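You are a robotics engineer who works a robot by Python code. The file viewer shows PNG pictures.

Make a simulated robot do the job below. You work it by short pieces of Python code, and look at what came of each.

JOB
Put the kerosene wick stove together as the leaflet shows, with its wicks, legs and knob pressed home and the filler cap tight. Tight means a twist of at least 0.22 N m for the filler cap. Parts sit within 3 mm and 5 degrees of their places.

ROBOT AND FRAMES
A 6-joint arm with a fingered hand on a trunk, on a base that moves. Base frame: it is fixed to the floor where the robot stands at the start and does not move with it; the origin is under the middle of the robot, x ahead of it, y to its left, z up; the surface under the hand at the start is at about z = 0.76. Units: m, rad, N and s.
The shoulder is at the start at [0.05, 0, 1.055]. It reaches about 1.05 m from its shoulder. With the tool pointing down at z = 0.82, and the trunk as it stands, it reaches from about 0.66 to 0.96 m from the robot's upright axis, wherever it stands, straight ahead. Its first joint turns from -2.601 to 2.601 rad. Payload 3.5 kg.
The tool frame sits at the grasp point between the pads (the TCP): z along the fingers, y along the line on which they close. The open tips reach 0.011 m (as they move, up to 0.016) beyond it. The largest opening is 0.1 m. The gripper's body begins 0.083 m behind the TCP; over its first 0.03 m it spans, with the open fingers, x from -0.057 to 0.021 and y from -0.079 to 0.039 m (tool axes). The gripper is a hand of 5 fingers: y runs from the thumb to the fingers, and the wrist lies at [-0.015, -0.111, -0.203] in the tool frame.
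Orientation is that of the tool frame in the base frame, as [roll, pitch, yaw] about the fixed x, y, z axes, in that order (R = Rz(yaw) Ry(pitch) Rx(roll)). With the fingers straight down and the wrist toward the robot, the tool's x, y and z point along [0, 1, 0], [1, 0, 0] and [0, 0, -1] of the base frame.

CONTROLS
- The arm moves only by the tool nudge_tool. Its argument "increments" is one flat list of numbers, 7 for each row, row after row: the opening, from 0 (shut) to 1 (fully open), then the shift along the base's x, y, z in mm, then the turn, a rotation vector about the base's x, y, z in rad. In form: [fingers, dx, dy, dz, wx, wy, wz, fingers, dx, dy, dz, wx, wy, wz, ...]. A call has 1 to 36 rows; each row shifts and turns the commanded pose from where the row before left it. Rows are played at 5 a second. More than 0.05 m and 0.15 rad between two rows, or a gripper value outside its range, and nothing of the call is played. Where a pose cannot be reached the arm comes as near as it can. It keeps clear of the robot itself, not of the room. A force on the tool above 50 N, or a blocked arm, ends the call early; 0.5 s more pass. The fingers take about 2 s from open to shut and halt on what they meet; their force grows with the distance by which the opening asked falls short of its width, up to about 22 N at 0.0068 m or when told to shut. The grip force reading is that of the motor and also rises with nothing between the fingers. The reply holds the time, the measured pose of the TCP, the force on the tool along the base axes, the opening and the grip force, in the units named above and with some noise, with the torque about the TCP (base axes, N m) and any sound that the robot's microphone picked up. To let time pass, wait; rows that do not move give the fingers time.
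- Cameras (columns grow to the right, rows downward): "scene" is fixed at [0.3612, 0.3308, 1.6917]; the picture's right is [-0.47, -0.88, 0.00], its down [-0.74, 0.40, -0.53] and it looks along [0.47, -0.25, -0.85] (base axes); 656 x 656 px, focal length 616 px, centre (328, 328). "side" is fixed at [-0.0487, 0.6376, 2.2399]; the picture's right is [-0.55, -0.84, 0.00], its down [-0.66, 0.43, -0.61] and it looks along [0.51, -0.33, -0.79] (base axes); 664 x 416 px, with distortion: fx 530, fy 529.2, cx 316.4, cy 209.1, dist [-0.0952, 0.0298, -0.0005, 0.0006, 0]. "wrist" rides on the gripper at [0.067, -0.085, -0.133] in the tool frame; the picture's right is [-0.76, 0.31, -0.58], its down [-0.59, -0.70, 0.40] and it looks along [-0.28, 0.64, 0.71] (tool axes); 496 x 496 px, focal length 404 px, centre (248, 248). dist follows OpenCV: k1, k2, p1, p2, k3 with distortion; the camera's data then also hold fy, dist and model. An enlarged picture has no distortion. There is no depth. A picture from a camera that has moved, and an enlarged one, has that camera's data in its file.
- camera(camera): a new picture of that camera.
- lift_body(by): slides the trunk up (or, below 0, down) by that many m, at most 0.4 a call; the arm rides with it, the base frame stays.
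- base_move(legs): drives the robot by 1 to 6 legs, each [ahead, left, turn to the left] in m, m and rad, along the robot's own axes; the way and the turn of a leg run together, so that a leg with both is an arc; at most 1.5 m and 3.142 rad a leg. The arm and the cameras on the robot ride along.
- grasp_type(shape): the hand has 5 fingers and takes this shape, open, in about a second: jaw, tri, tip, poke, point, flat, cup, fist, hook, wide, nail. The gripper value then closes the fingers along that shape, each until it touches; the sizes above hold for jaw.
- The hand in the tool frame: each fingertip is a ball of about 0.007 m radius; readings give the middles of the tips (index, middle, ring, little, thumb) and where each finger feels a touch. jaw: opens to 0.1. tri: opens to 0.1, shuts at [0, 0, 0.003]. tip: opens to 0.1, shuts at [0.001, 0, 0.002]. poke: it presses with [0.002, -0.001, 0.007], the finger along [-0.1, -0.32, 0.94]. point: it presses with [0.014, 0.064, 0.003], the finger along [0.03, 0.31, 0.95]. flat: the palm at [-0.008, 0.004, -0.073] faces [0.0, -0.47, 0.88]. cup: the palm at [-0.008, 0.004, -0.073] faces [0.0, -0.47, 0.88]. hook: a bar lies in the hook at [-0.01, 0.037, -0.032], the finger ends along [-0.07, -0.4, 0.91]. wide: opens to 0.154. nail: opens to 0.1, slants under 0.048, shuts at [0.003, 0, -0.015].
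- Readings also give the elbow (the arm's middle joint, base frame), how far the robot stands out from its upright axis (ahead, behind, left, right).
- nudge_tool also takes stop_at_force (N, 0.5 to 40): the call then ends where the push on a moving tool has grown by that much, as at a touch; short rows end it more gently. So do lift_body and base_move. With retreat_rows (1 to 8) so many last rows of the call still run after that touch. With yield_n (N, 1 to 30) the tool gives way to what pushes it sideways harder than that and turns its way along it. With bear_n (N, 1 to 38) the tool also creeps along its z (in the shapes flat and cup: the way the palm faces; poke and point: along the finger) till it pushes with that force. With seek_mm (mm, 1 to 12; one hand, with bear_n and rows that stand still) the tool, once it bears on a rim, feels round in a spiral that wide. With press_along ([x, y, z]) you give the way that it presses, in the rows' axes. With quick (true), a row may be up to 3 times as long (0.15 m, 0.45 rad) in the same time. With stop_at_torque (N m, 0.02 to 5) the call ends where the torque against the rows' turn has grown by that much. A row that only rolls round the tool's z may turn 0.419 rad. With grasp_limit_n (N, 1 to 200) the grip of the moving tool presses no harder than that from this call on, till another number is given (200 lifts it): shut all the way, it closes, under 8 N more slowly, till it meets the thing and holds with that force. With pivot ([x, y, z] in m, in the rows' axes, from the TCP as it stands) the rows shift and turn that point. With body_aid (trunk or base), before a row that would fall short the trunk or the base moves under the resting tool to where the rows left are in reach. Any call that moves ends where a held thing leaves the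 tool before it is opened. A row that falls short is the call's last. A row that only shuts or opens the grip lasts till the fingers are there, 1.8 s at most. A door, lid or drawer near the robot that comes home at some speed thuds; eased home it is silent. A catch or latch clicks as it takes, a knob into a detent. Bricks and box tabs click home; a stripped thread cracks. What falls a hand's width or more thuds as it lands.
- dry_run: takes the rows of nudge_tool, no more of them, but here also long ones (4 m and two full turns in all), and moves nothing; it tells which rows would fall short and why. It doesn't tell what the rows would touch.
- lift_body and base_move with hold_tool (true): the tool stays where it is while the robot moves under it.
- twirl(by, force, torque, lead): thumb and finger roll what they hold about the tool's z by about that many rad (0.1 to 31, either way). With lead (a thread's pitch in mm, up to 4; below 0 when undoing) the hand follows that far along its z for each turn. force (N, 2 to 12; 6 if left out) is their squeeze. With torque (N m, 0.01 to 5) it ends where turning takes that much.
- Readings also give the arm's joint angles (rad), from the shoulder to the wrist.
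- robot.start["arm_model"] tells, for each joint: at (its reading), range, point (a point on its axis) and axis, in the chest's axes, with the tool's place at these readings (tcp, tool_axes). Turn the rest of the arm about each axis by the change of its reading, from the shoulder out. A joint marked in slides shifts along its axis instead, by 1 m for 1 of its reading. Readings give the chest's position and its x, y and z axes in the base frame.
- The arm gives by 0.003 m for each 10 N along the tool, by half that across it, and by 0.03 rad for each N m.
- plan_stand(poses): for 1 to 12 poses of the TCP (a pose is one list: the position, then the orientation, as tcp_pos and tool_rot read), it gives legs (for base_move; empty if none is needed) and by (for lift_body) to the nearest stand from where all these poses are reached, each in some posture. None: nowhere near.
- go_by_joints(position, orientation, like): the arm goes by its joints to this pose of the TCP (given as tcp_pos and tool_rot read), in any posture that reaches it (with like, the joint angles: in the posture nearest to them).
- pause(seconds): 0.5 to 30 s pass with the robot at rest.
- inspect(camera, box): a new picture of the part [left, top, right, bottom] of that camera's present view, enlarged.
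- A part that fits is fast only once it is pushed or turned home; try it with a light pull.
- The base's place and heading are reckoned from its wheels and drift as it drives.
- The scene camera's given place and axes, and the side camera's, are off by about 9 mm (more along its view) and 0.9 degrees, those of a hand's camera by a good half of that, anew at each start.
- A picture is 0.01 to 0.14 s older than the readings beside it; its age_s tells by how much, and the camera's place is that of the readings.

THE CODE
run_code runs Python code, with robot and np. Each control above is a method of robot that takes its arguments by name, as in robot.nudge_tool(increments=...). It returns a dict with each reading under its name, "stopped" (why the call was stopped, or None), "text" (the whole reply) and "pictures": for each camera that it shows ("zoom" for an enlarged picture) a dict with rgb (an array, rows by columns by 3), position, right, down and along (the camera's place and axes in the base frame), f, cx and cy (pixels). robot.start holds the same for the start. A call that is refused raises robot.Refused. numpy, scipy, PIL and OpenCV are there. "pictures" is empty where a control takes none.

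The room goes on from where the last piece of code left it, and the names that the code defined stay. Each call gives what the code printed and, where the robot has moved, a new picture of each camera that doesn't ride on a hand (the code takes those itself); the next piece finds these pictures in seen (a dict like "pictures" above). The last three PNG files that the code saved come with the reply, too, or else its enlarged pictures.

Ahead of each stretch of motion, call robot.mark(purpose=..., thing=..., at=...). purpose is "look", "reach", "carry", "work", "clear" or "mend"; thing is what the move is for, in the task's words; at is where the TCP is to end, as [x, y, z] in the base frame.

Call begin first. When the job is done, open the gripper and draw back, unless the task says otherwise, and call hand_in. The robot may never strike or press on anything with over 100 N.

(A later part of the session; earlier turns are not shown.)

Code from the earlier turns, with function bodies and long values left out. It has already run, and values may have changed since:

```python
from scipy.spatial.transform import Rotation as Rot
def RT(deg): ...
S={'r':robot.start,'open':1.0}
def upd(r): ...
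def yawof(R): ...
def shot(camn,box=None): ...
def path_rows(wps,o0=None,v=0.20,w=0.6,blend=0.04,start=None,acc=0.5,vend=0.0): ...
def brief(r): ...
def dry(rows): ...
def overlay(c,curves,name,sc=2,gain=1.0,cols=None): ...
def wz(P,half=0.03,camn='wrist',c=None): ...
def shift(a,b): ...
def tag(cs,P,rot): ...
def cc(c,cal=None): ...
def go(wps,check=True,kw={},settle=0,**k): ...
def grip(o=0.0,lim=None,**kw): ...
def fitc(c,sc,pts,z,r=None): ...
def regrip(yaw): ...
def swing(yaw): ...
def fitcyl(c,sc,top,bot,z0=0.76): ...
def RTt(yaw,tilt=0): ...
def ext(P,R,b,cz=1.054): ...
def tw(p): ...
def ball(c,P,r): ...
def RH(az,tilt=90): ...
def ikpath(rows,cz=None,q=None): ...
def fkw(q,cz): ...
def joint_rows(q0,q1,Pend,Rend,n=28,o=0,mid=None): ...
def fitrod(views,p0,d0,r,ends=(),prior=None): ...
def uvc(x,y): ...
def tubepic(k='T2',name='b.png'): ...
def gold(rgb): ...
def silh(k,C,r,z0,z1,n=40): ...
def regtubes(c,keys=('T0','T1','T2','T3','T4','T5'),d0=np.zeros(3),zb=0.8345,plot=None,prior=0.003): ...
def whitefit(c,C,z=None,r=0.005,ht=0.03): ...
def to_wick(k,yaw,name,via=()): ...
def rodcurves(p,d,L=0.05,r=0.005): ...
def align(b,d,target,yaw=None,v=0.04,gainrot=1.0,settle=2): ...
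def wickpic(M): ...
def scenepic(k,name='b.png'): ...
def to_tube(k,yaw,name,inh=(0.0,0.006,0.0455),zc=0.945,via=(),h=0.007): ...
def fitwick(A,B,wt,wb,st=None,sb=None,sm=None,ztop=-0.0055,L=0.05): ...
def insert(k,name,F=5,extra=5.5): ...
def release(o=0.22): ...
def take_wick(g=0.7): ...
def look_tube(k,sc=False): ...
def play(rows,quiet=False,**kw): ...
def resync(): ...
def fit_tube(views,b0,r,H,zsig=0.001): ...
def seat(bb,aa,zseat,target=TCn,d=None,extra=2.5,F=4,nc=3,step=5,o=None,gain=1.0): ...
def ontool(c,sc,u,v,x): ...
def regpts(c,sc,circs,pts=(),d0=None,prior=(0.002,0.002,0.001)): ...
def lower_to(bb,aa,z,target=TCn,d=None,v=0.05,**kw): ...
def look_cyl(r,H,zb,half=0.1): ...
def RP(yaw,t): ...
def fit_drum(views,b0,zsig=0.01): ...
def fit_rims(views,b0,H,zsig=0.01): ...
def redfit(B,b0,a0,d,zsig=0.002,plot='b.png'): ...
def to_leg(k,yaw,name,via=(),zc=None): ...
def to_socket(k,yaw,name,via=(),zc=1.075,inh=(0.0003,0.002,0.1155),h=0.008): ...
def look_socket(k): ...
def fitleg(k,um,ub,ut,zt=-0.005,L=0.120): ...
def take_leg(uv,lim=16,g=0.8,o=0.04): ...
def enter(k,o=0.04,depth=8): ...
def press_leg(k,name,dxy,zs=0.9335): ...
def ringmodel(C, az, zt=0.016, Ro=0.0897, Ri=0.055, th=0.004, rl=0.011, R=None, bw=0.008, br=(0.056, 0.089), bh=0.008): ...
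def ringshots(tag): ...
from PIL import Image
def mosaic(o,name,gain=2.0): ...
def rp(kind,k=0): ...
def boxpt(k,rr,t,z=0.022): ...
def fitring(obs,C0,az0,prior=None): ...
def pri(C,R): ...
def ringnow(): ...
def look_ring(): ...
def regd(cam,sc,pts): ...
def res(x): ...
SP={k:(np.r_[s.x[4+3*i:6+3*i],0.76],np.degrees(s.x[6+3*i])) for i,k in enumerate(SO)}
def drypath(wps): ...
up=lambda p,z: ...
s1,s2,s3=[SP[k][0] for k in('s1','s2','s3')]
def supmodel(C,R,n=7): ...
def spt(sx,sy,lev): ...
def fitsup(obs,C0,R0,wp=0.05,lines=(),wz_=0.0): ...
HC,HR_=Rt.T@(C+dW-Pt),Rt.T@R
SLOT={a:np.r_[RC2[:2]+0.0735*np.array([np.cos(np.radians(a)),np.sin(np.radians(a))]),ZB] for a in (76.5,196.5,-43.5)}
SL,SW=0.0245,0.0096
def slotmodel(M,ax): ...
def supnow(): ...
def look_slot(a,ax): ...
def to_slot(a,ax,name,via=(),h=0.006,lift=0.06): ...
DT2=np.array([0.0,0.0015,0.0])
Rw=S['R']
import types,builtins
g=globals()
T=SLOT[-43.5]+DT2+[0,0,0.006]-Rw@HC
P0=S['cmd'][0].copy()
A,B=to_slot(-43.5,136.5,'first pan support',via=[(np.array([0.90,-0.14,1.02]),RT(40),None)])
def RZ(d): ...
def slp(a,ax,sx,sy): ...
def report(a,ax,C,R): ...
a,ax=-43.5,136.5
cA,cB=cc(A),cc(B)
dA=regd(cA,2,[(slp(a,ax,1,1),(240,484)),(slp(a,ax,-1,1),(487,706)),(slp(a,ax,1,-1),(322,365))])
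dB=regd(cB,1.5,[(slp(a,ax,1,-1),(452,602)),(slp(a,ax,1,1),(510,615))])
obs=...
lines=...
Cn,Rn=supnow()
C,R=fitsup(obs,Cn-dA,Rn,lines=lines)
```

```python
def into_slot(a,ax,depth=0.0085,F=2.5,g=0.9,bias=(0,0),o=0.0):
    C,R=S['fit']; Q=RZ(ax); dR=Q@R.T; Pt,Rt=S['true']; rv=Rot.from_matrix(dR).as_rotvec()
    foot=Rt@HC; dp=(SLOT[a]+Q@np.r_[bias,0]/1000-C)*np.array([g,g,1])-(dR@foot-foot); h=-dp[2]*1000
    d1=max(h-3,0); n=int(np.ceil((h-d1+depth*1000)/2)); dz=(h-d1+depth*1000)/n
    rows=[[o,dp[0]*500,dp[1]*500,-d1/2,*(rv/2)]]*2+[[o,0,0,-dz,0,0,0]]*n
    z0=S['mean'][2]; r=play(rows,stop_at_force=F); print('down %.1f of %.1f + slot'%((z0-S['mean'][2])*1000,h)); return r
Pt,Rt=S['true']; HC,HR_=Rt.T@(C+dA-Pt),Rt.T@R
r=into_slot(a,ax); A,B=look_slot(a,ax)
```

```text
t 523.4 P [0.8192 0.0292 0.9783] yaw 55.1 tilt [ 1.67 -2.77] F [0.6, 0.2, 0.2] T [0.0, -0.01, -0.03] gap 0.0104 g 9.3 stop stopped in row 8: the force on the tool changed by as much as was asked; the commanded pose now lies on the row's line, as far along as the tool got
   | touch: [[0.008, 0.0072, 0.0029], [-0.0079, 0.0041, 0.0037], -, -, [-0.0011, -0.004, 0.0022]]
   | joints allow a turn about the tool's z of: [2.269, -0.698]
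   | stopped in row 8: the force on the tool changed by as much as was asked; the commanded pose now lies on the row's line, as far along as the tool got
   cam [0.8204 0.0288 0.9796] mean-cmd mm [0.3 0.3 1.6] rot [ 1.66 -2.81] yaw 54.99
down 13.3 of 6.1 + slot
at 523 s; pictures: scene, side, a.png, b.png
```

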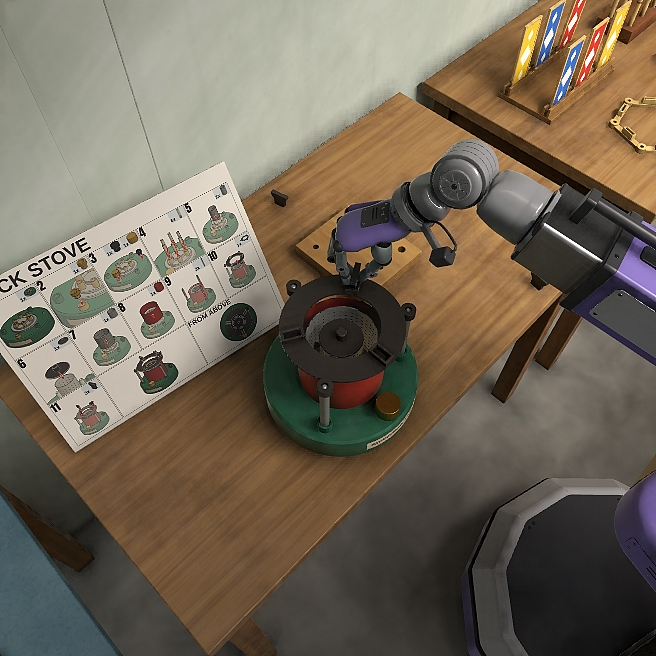

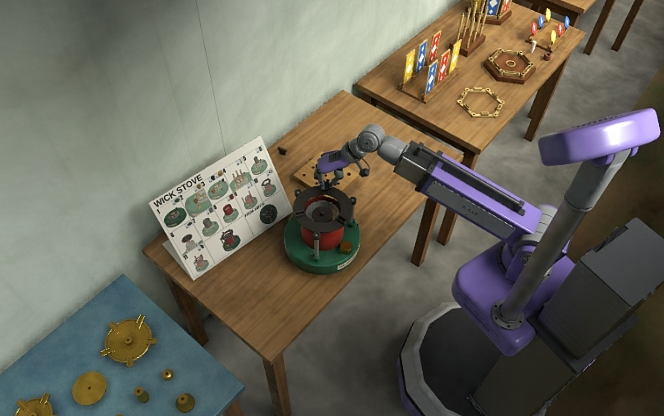

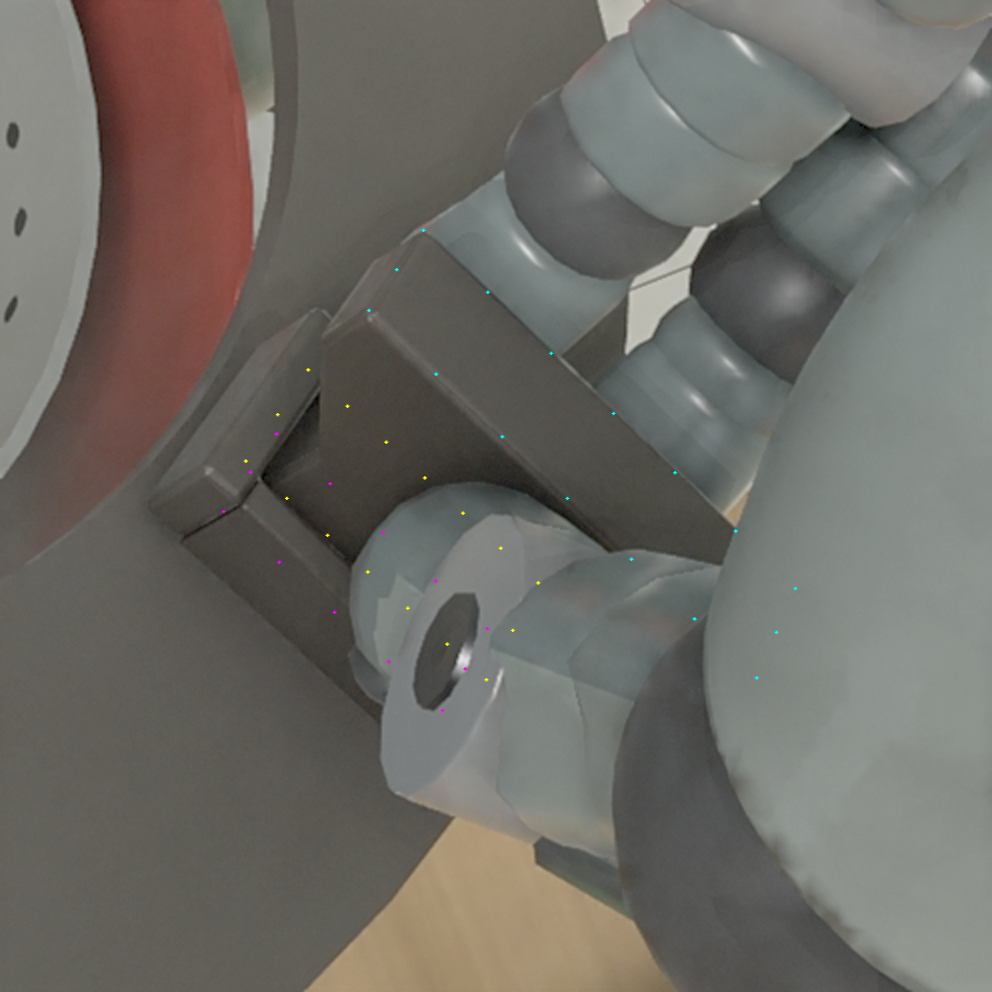

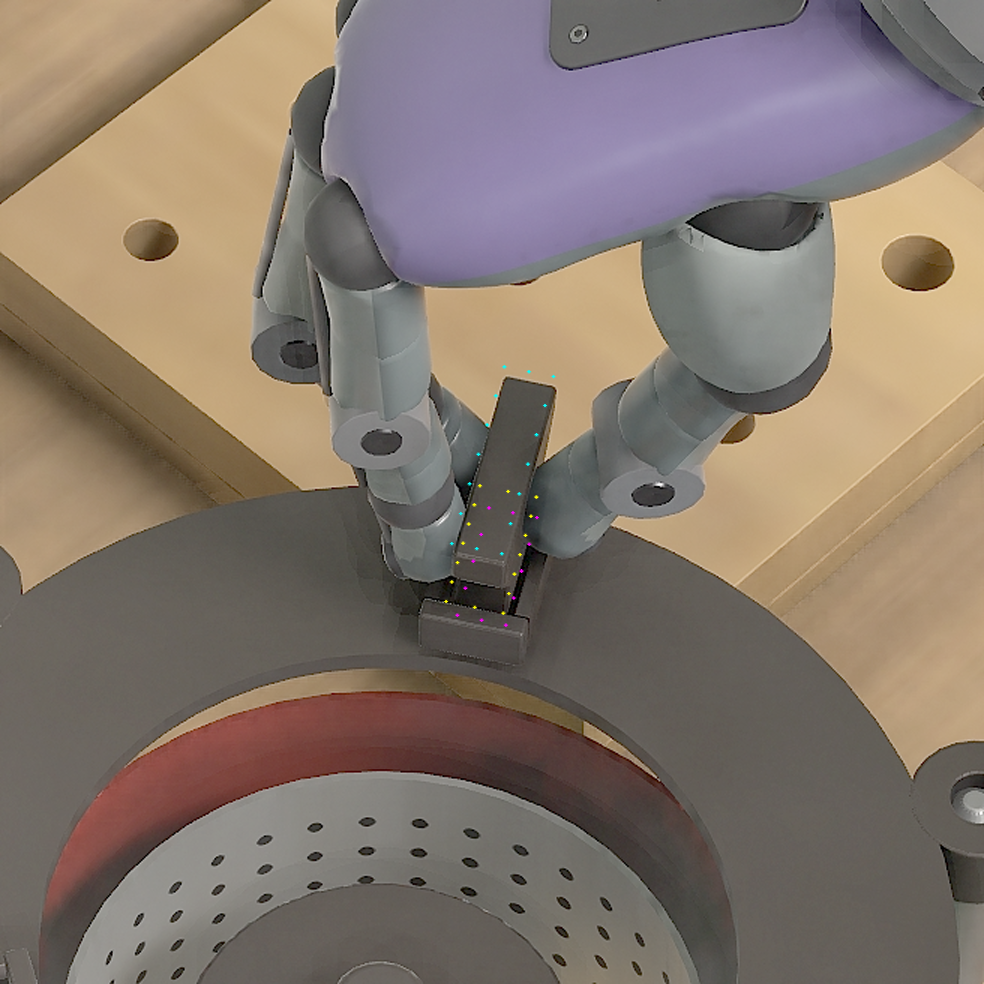

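```python
P0=S['cmd'][0].copy()
robot.mark(purpose='clear',thing='first pan support',at=[float(P0[0]),float(P0[1]),1.02])
release(0.22)
G=np.r_[s1[:2],0.7875]; YS=SP['s1'][1]
robot.mark(purpose='reach',thing='second pan support',at=[float(x) for x in G])
r=go([(np.r_[P0[:2],1.025],None,0.25),(np.array([0.97,-0.03,0.99]),RT(YS+6),0.42),(np.array([G[0]-0.065,G[1]-0.002,0.835]),RT(YS),0.52)],v=0.22,blend=0.04)
r=upd(robot.base_move(legs=[[0.06,0,0]])); resync(); brief(r); print(r['text'][-260:])
print(S['true'][0])
A=wz(s1+[0,0,0.025],0.05); overlay(A,supmodel(*SP['s1']),'a.png',sc=2,gain=1.6)
B=wz(SLOT[-43.5]+[0,0,0.01],0.035,'scene'); overlay(B,supmodel(SLOT[-43.5]+dB-[0,0,0.008],136.5)[:1],'b.png',sc=1.5,gain=2)
Cz=wz(s1+[0,0,0.035],0.06,'scene'); overlay(Cz,supmodel(*SP['s1']),'c.png',sc=1.5,gain=1.6)
```

```text
t 528.0 P [ 1.128  -0.0229  0.8325] yaw 29.3 tilt [-0.07  0.  ] F [0.3, 0.1, 0.0] T [0.05, -0.03, -0.01] gap 0.0516 g 0.0 stop None
   | joints allow a turn about the tool's z of: [1.047, -0.524]
   cam [ 1.1268 -0.0232  0.8329] mean-cmd mm [-0.4  0.6 -2.3] rot [-0.06  0.04] yaw 29.22
t 529.1 P [ 1.1844 -0.0221  0.8341] yaw 29.3 tilt [ 0.03 -0.29] F [-0.6, 0.1, 0.0] T [0.0, -0.04, 0.0] gap 0.0516 g 0.0 stop None
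]
trunk travel left (down, up): [-0.548, 0.162]
robot x, y, heading: [0.3029, -0.3208, -0.003]
stands out: [0.945, 0.33, 0.338, 0.31]
chest position: [0.3035, -0.3189, 1.0521]
chest axes: [[1.0, -0.0007, -0.0004], [0.0007, 1.0, -0.0012], [0.0004, 0.0012, 1.0]]
[ 1.1845 -0.023   0.8355]
at 529 s; pictures: scene, side, a.png, b.png, c.png
```

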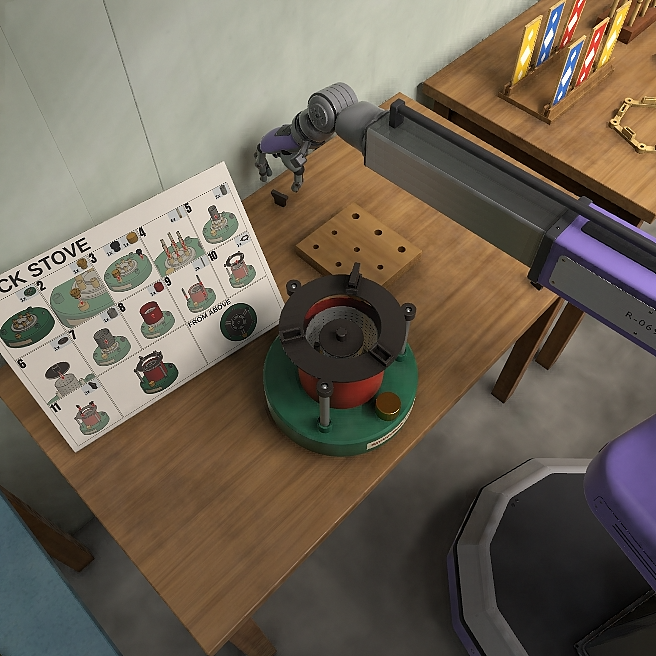

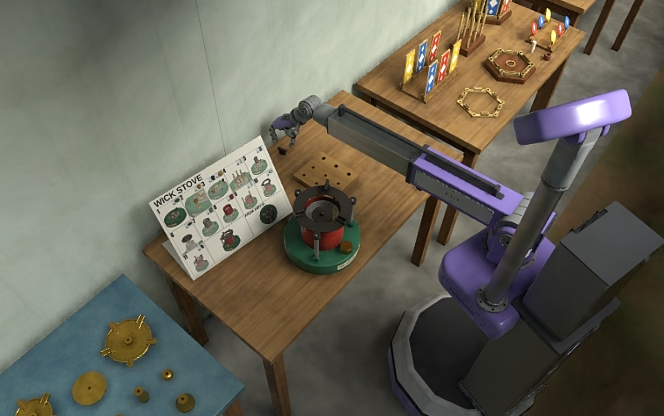

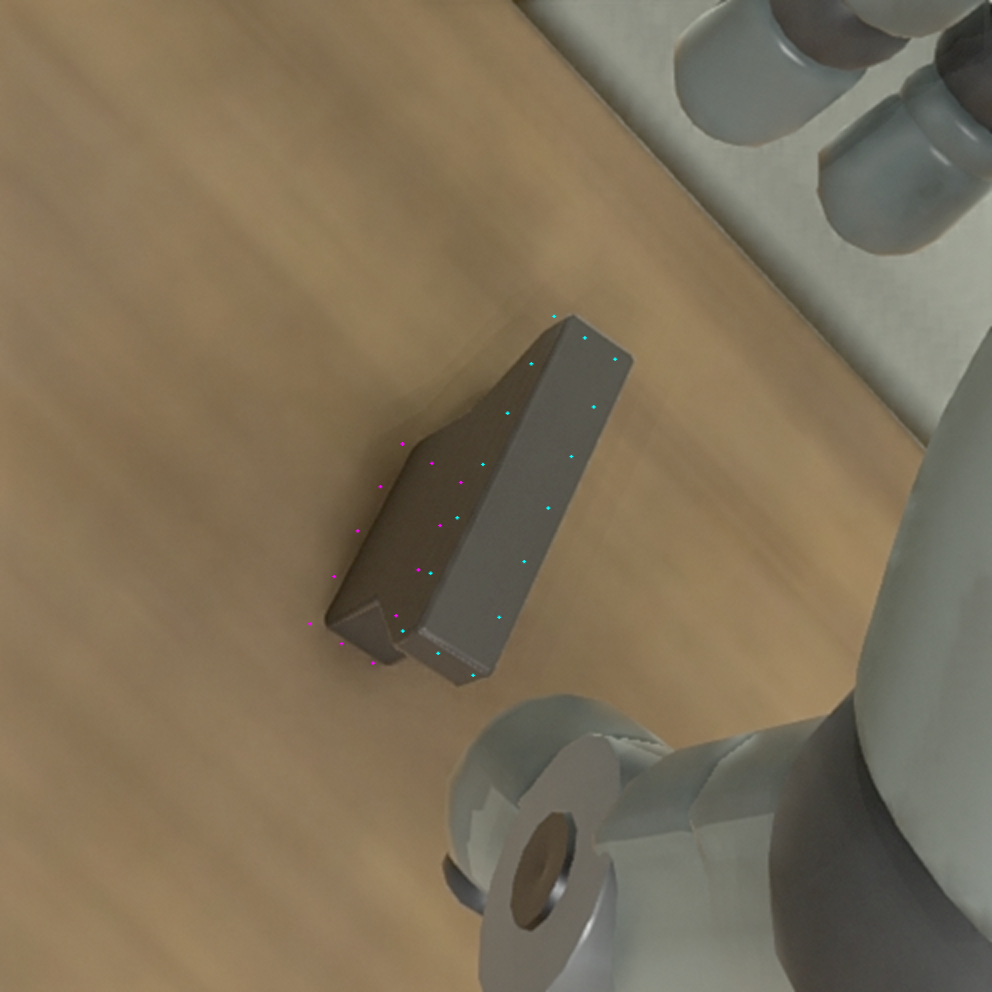

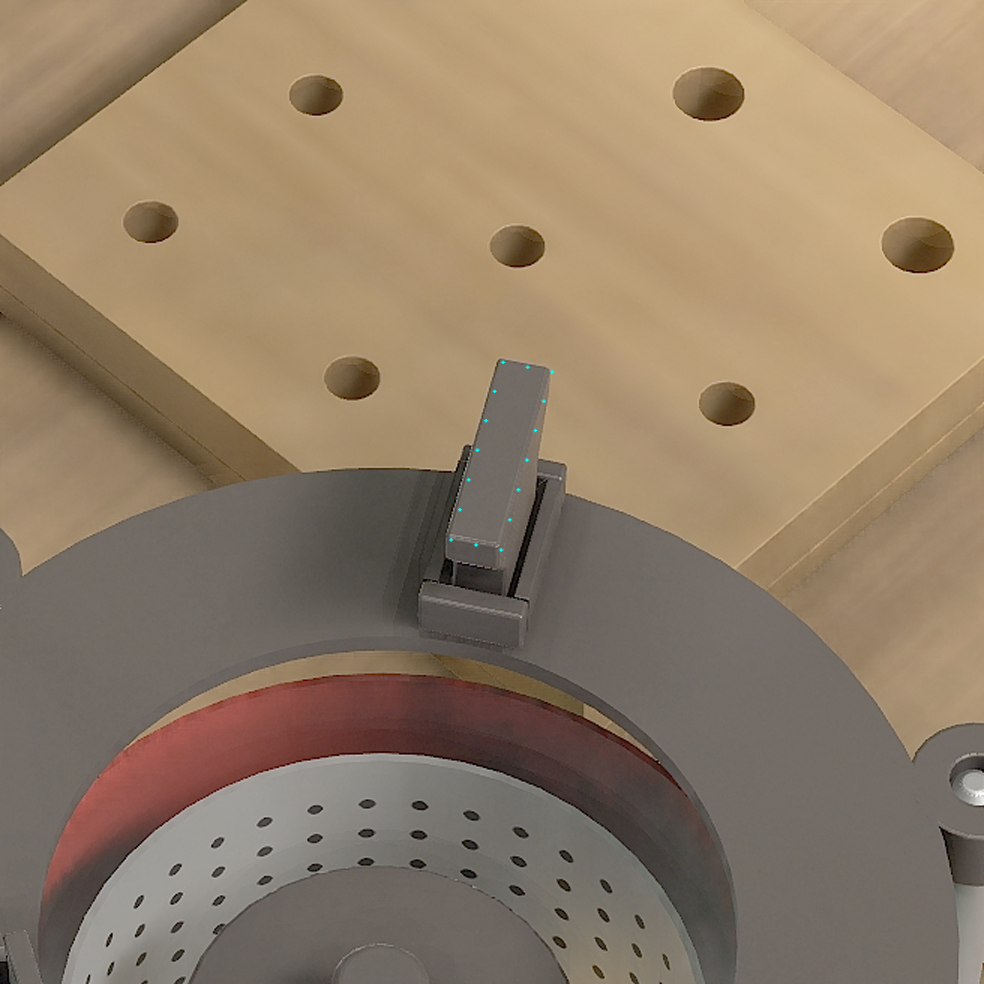

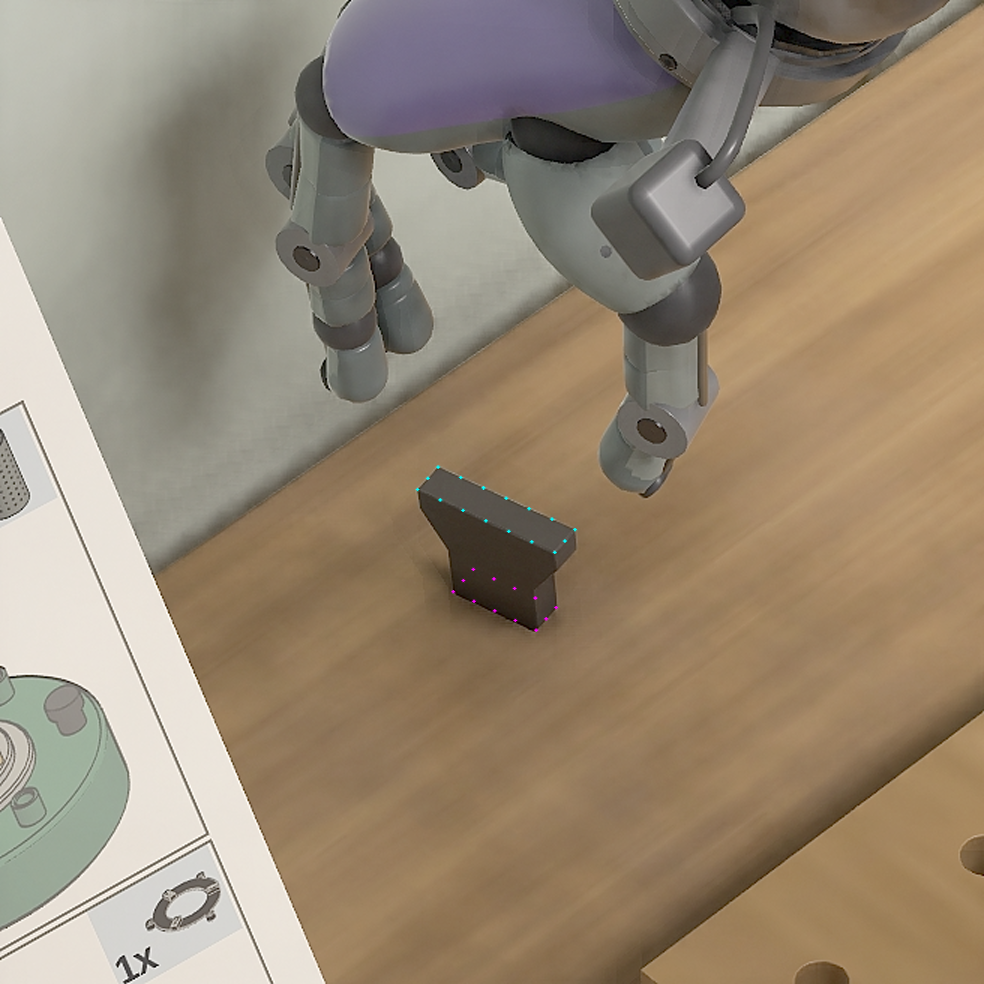

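```python
cA=cc(A); Q=RZ(YS)
dW=regd(cA,2,[(s1+Q@spt(1,1,'t'),(573,316)),(s1+Q@spt(1,-1,'t'),(632,358)),(s1+Q@spt(-1,1,'t'),(422,630)),(s1+Q@spt(-1,-1,'t'),(491,671)),(s1+Q@spt(-1,1,'b'),(326,623))])
Pt,Rt=S['true']; T=G+dW-RT(YS)@np.array([0,-0.0008,0]); dl=T-Pt; print(dl*1000)
P0=S['cmd'][0].copy()
r=go([(P0+np.r_[dl[:2],-0.02],RT(YS),0.52),(P0+dl,RT(YS),0.5)],v=0.08,blend=0.01); print([r['fingertips'][i] for i in(0,1,4)])
A=wz(s1+[0,0,0.02],0.045); overlay(A,supmodel(s1+dW,YS),'a.png',sc=2,gain=1.6)
Cz=wz(s1+[0,0,0.035],0.06,'scene'); overlay(Cz,supmodel(*SP['s1']),'c.png',sc=1.5,gain=1.6)
```

```text
reg [ 1.3976 -0.8072  0.6996] [-0.27  0.35 -0.41  0.21  0.19 -0.19 -0.05 -0.1   0.43 -0.19  0.35]
[ 10.4294   0.9851 -47.2677]
t 530.6 P [ 1.1959 -0.0212  0.7851] yaw 29.3 tilt [-0.03 -0.19] F [1.1, 0.5, 0.2] T [0.04, 0.01, 0.02] gap 0.0512 g 0.0 stop None
   | joints allow a turn about the tool's z of: [1.047, -0.349]
   cam [ 1.1958 -0.0217  0.786 ] mean-cmd mm [ 1.   0.1 -2. ] rot [-0.02 -0.08] yaw 29.20
[[0.0086, 0.0322, 0.0047], [-0.009, 0.0323, 0.0045], [0.0006, -0.0329, 0.0037]]
at 531 s; pictures: scene, side, a.png, c.png
```

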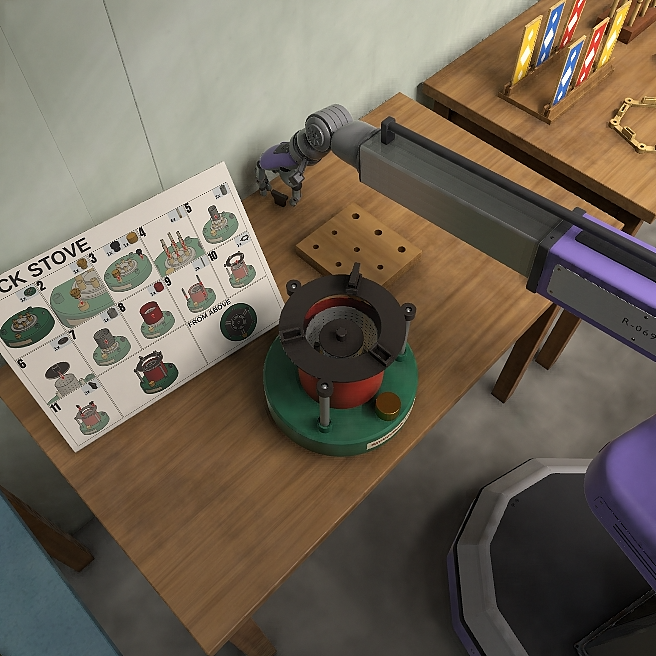

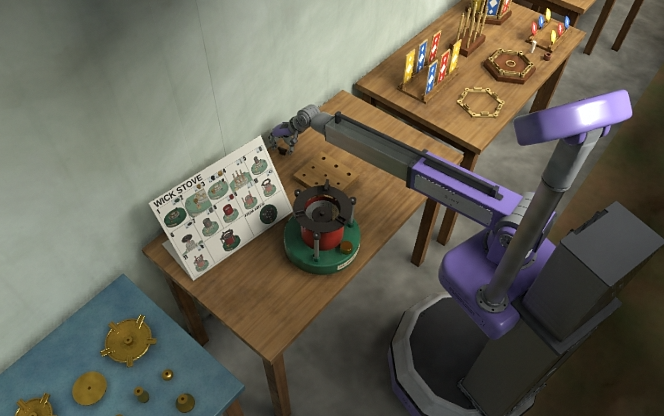

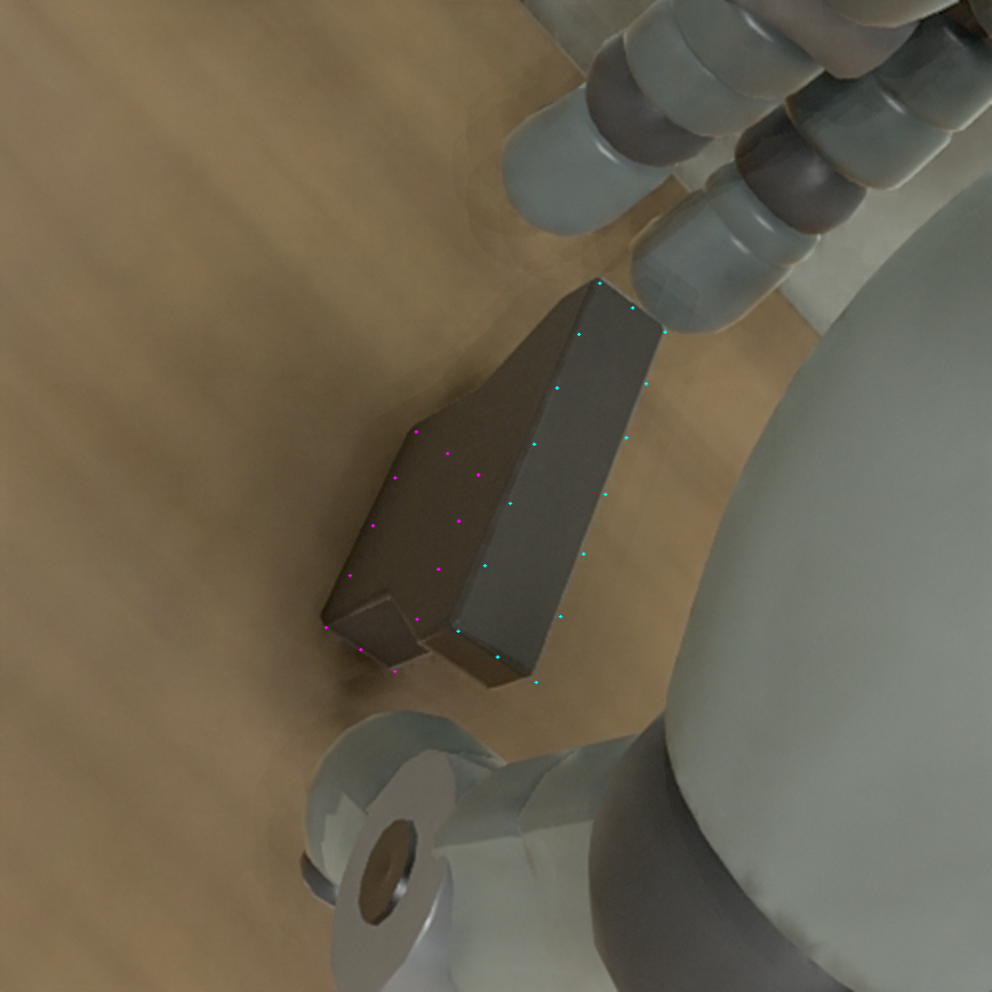

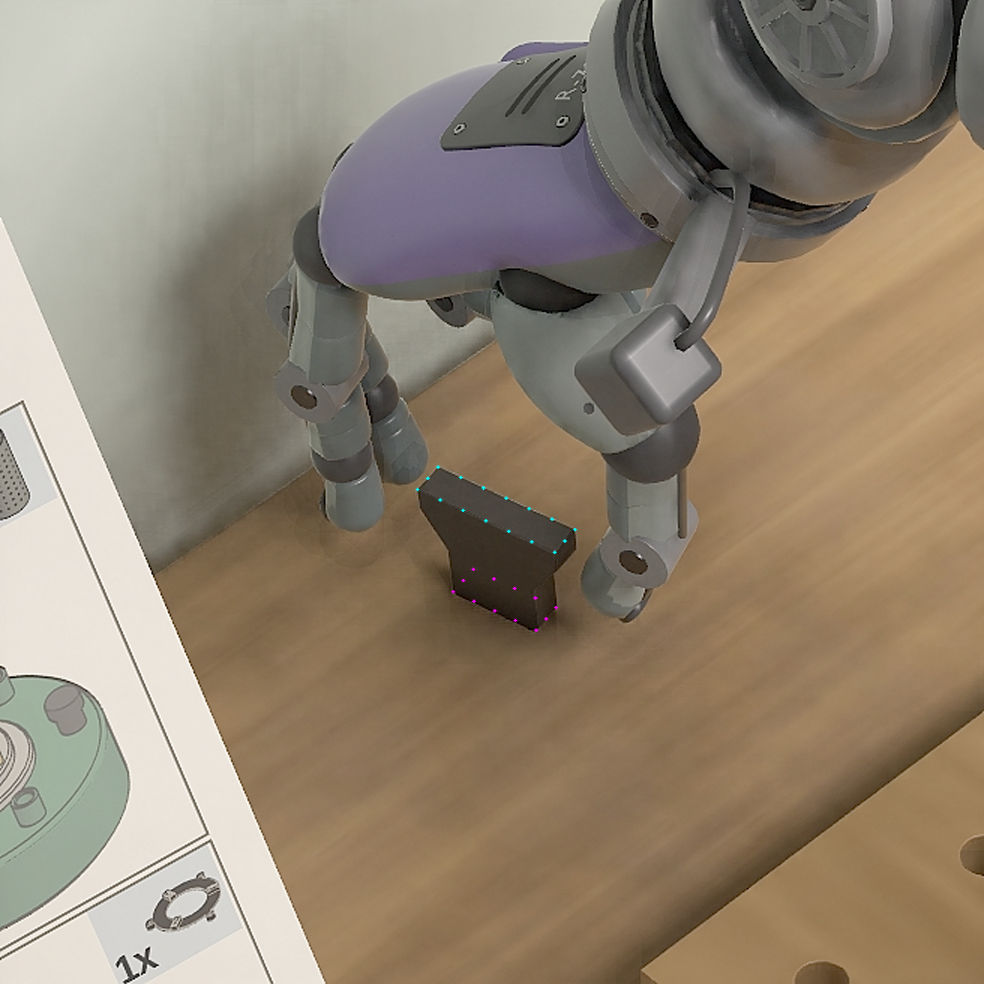

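```python
r=play([[0.44,-0.5,0,2.6,0,0,0]]+[[0.29,0,0,0,0,0,0]]*3,grasp_limit_n=9); print([r['fingertips'][i] for i in(0,1,4)])
A=wz(s1+[0,0,0.02],0.04); overlay(A,supmodel(s1+dW,YS),'a.png',sc=2,gain=1.8)
Cz=wz(s1+[0,0,0.02],0.04,'scene'); overlay(Cz,supmodel(*SP['s1']),'c.png',sc=1.5,gain=1.8)
```

```text
t 533.5 P [ 1.1945 -0.0216  0.7882] yaw 29.3 tilt [-0.03 -0.19] F [-0.6, 0.6, -1.3] T [-0.02, 0.04, 0.0] gap 0.0309 g 8.5 stop None
   | mean force: [-0.18, -0.04, 0.19]
   | touch: [[0.0037, 0.0198, 0.0009], [-0.0051, 0.0214, 0.0029], -, -, [-0.0013, -0.0131, 0.0018]]
   | joints allow a turn about the tool's z of: [1.047, -0.349]
   cam [ 1.195  -0.0221  0.7883] mean-cmd mm [ 0.1 -0.3 -1.3] rot [ 0.03 -0.08] yaw 29.37
[[0.0096, 0.0188, 0.003], [-0.01, 0.0201, 0.0034], [-0.0007, -0.0194, 0.0016]]
at 534 s; pictures: scene, side, a.png, c.png
```

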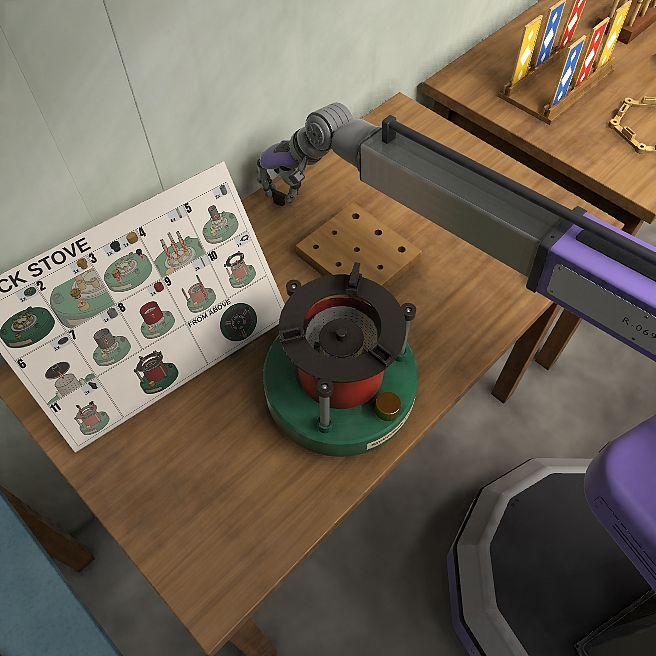

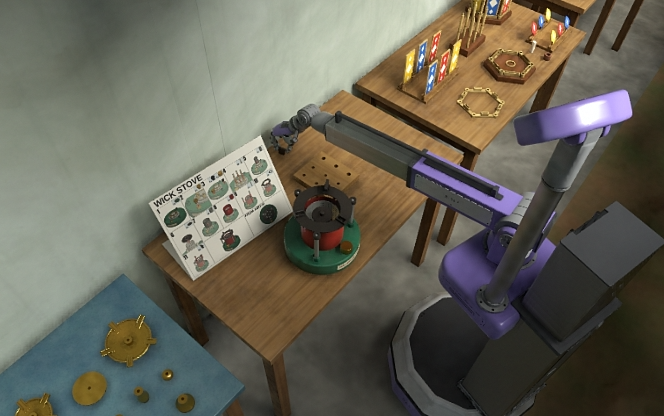

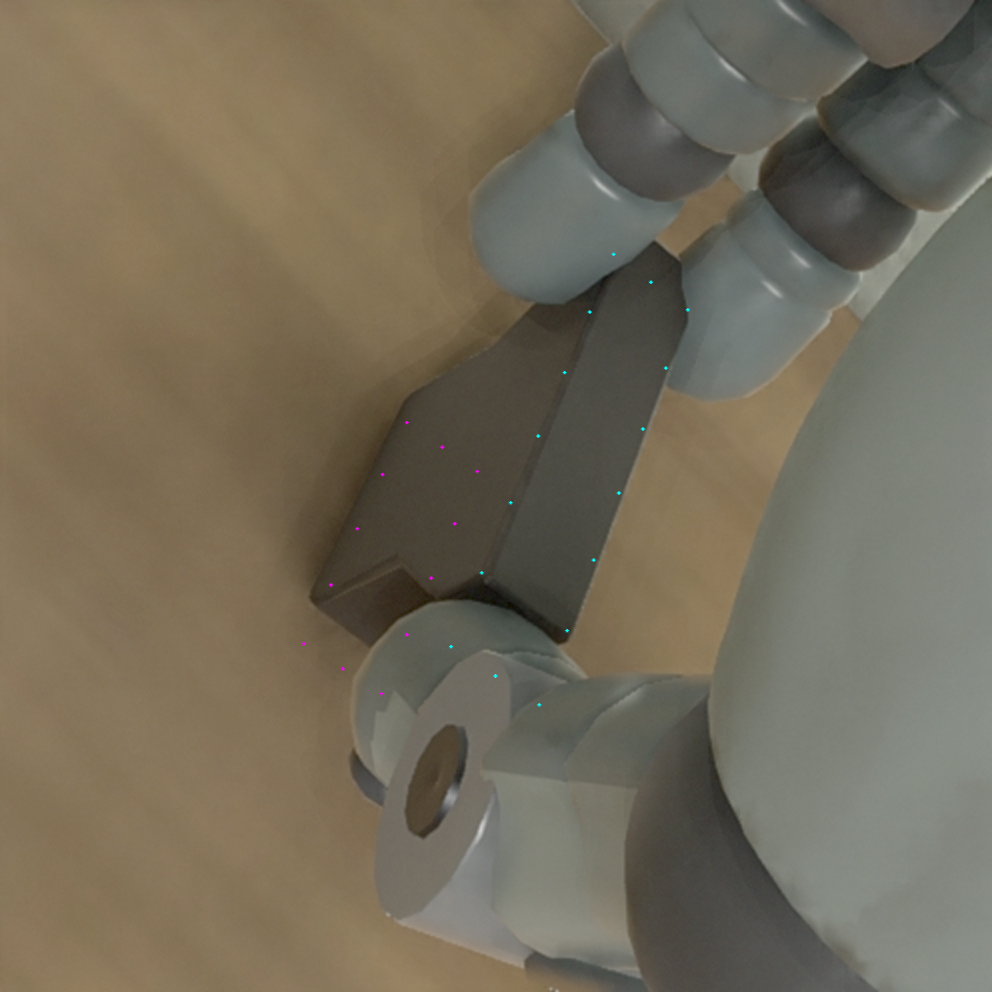

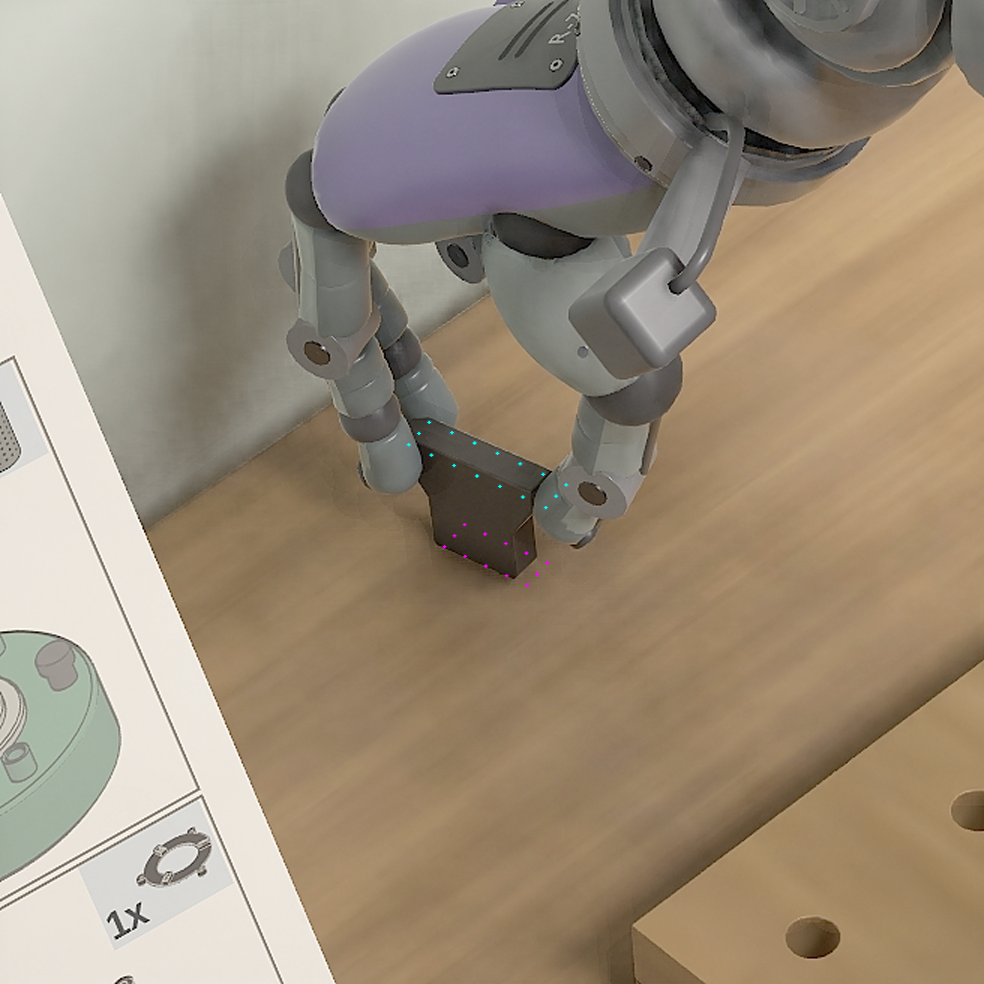

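```python
robot.mark(purpose='carry',thing='second pan support',at=[0.786,0.152,0.982])
box=[170,235,290,355]; A0=shot('wrist',box)
r=go([(S['cmd'][0]+[0,0,0.012],None,None)],v=0.04,settle=4); print([r['fingertips'][i] for i in(0,1,4)])
A=shot('wrist',box)
Image.fromarray(np.clip(np.hstack([A0['rgb'],A['rgb']]).astype(float)*1.8,0,255).astype(np.uint8)).resize((1488,744)).save('b.png')
overlay(A,[],'a.png',sc=2,gain=1.8)
Cz=wz(s1+[0,0,0.03],0.04,'scene'); overlay(Cz,[],'c.png',sc=1.5,gain=1.8)
```

```text
t 535.2 P [ 1.1957 -0.0213  0.8005] yaw 29.3 tilt [-0.03 -0.19] F [-0.5, 0.4, 0.1] T [-0.02, 0.01, 0.01] gap 0.0265 g 0.2 stop None
   | mean force: [0.1, -0.08, -0.63]
   | touch: [[0.0039, 0.0192, 0.0022], [-0.0045, 0.0215, 0.0025], -, -, -]
   | joints allow a turn about the tool's z of: [1.047, -0.349]
   cam [ 1.1951 -0.0222  0.8004] mean-cmd mm [ 0.7 -0.1 -0.7] rot [ 0.03 -0.11] yaw 29.34
[[0.0087, 0.0175, 0.0042], [-0.0085, 0.0206, 0.0038], [-0.0001, -0.0203, 0.0036]]
at 535 s; pictures: scene, side, b.png, a.png, c.png
```

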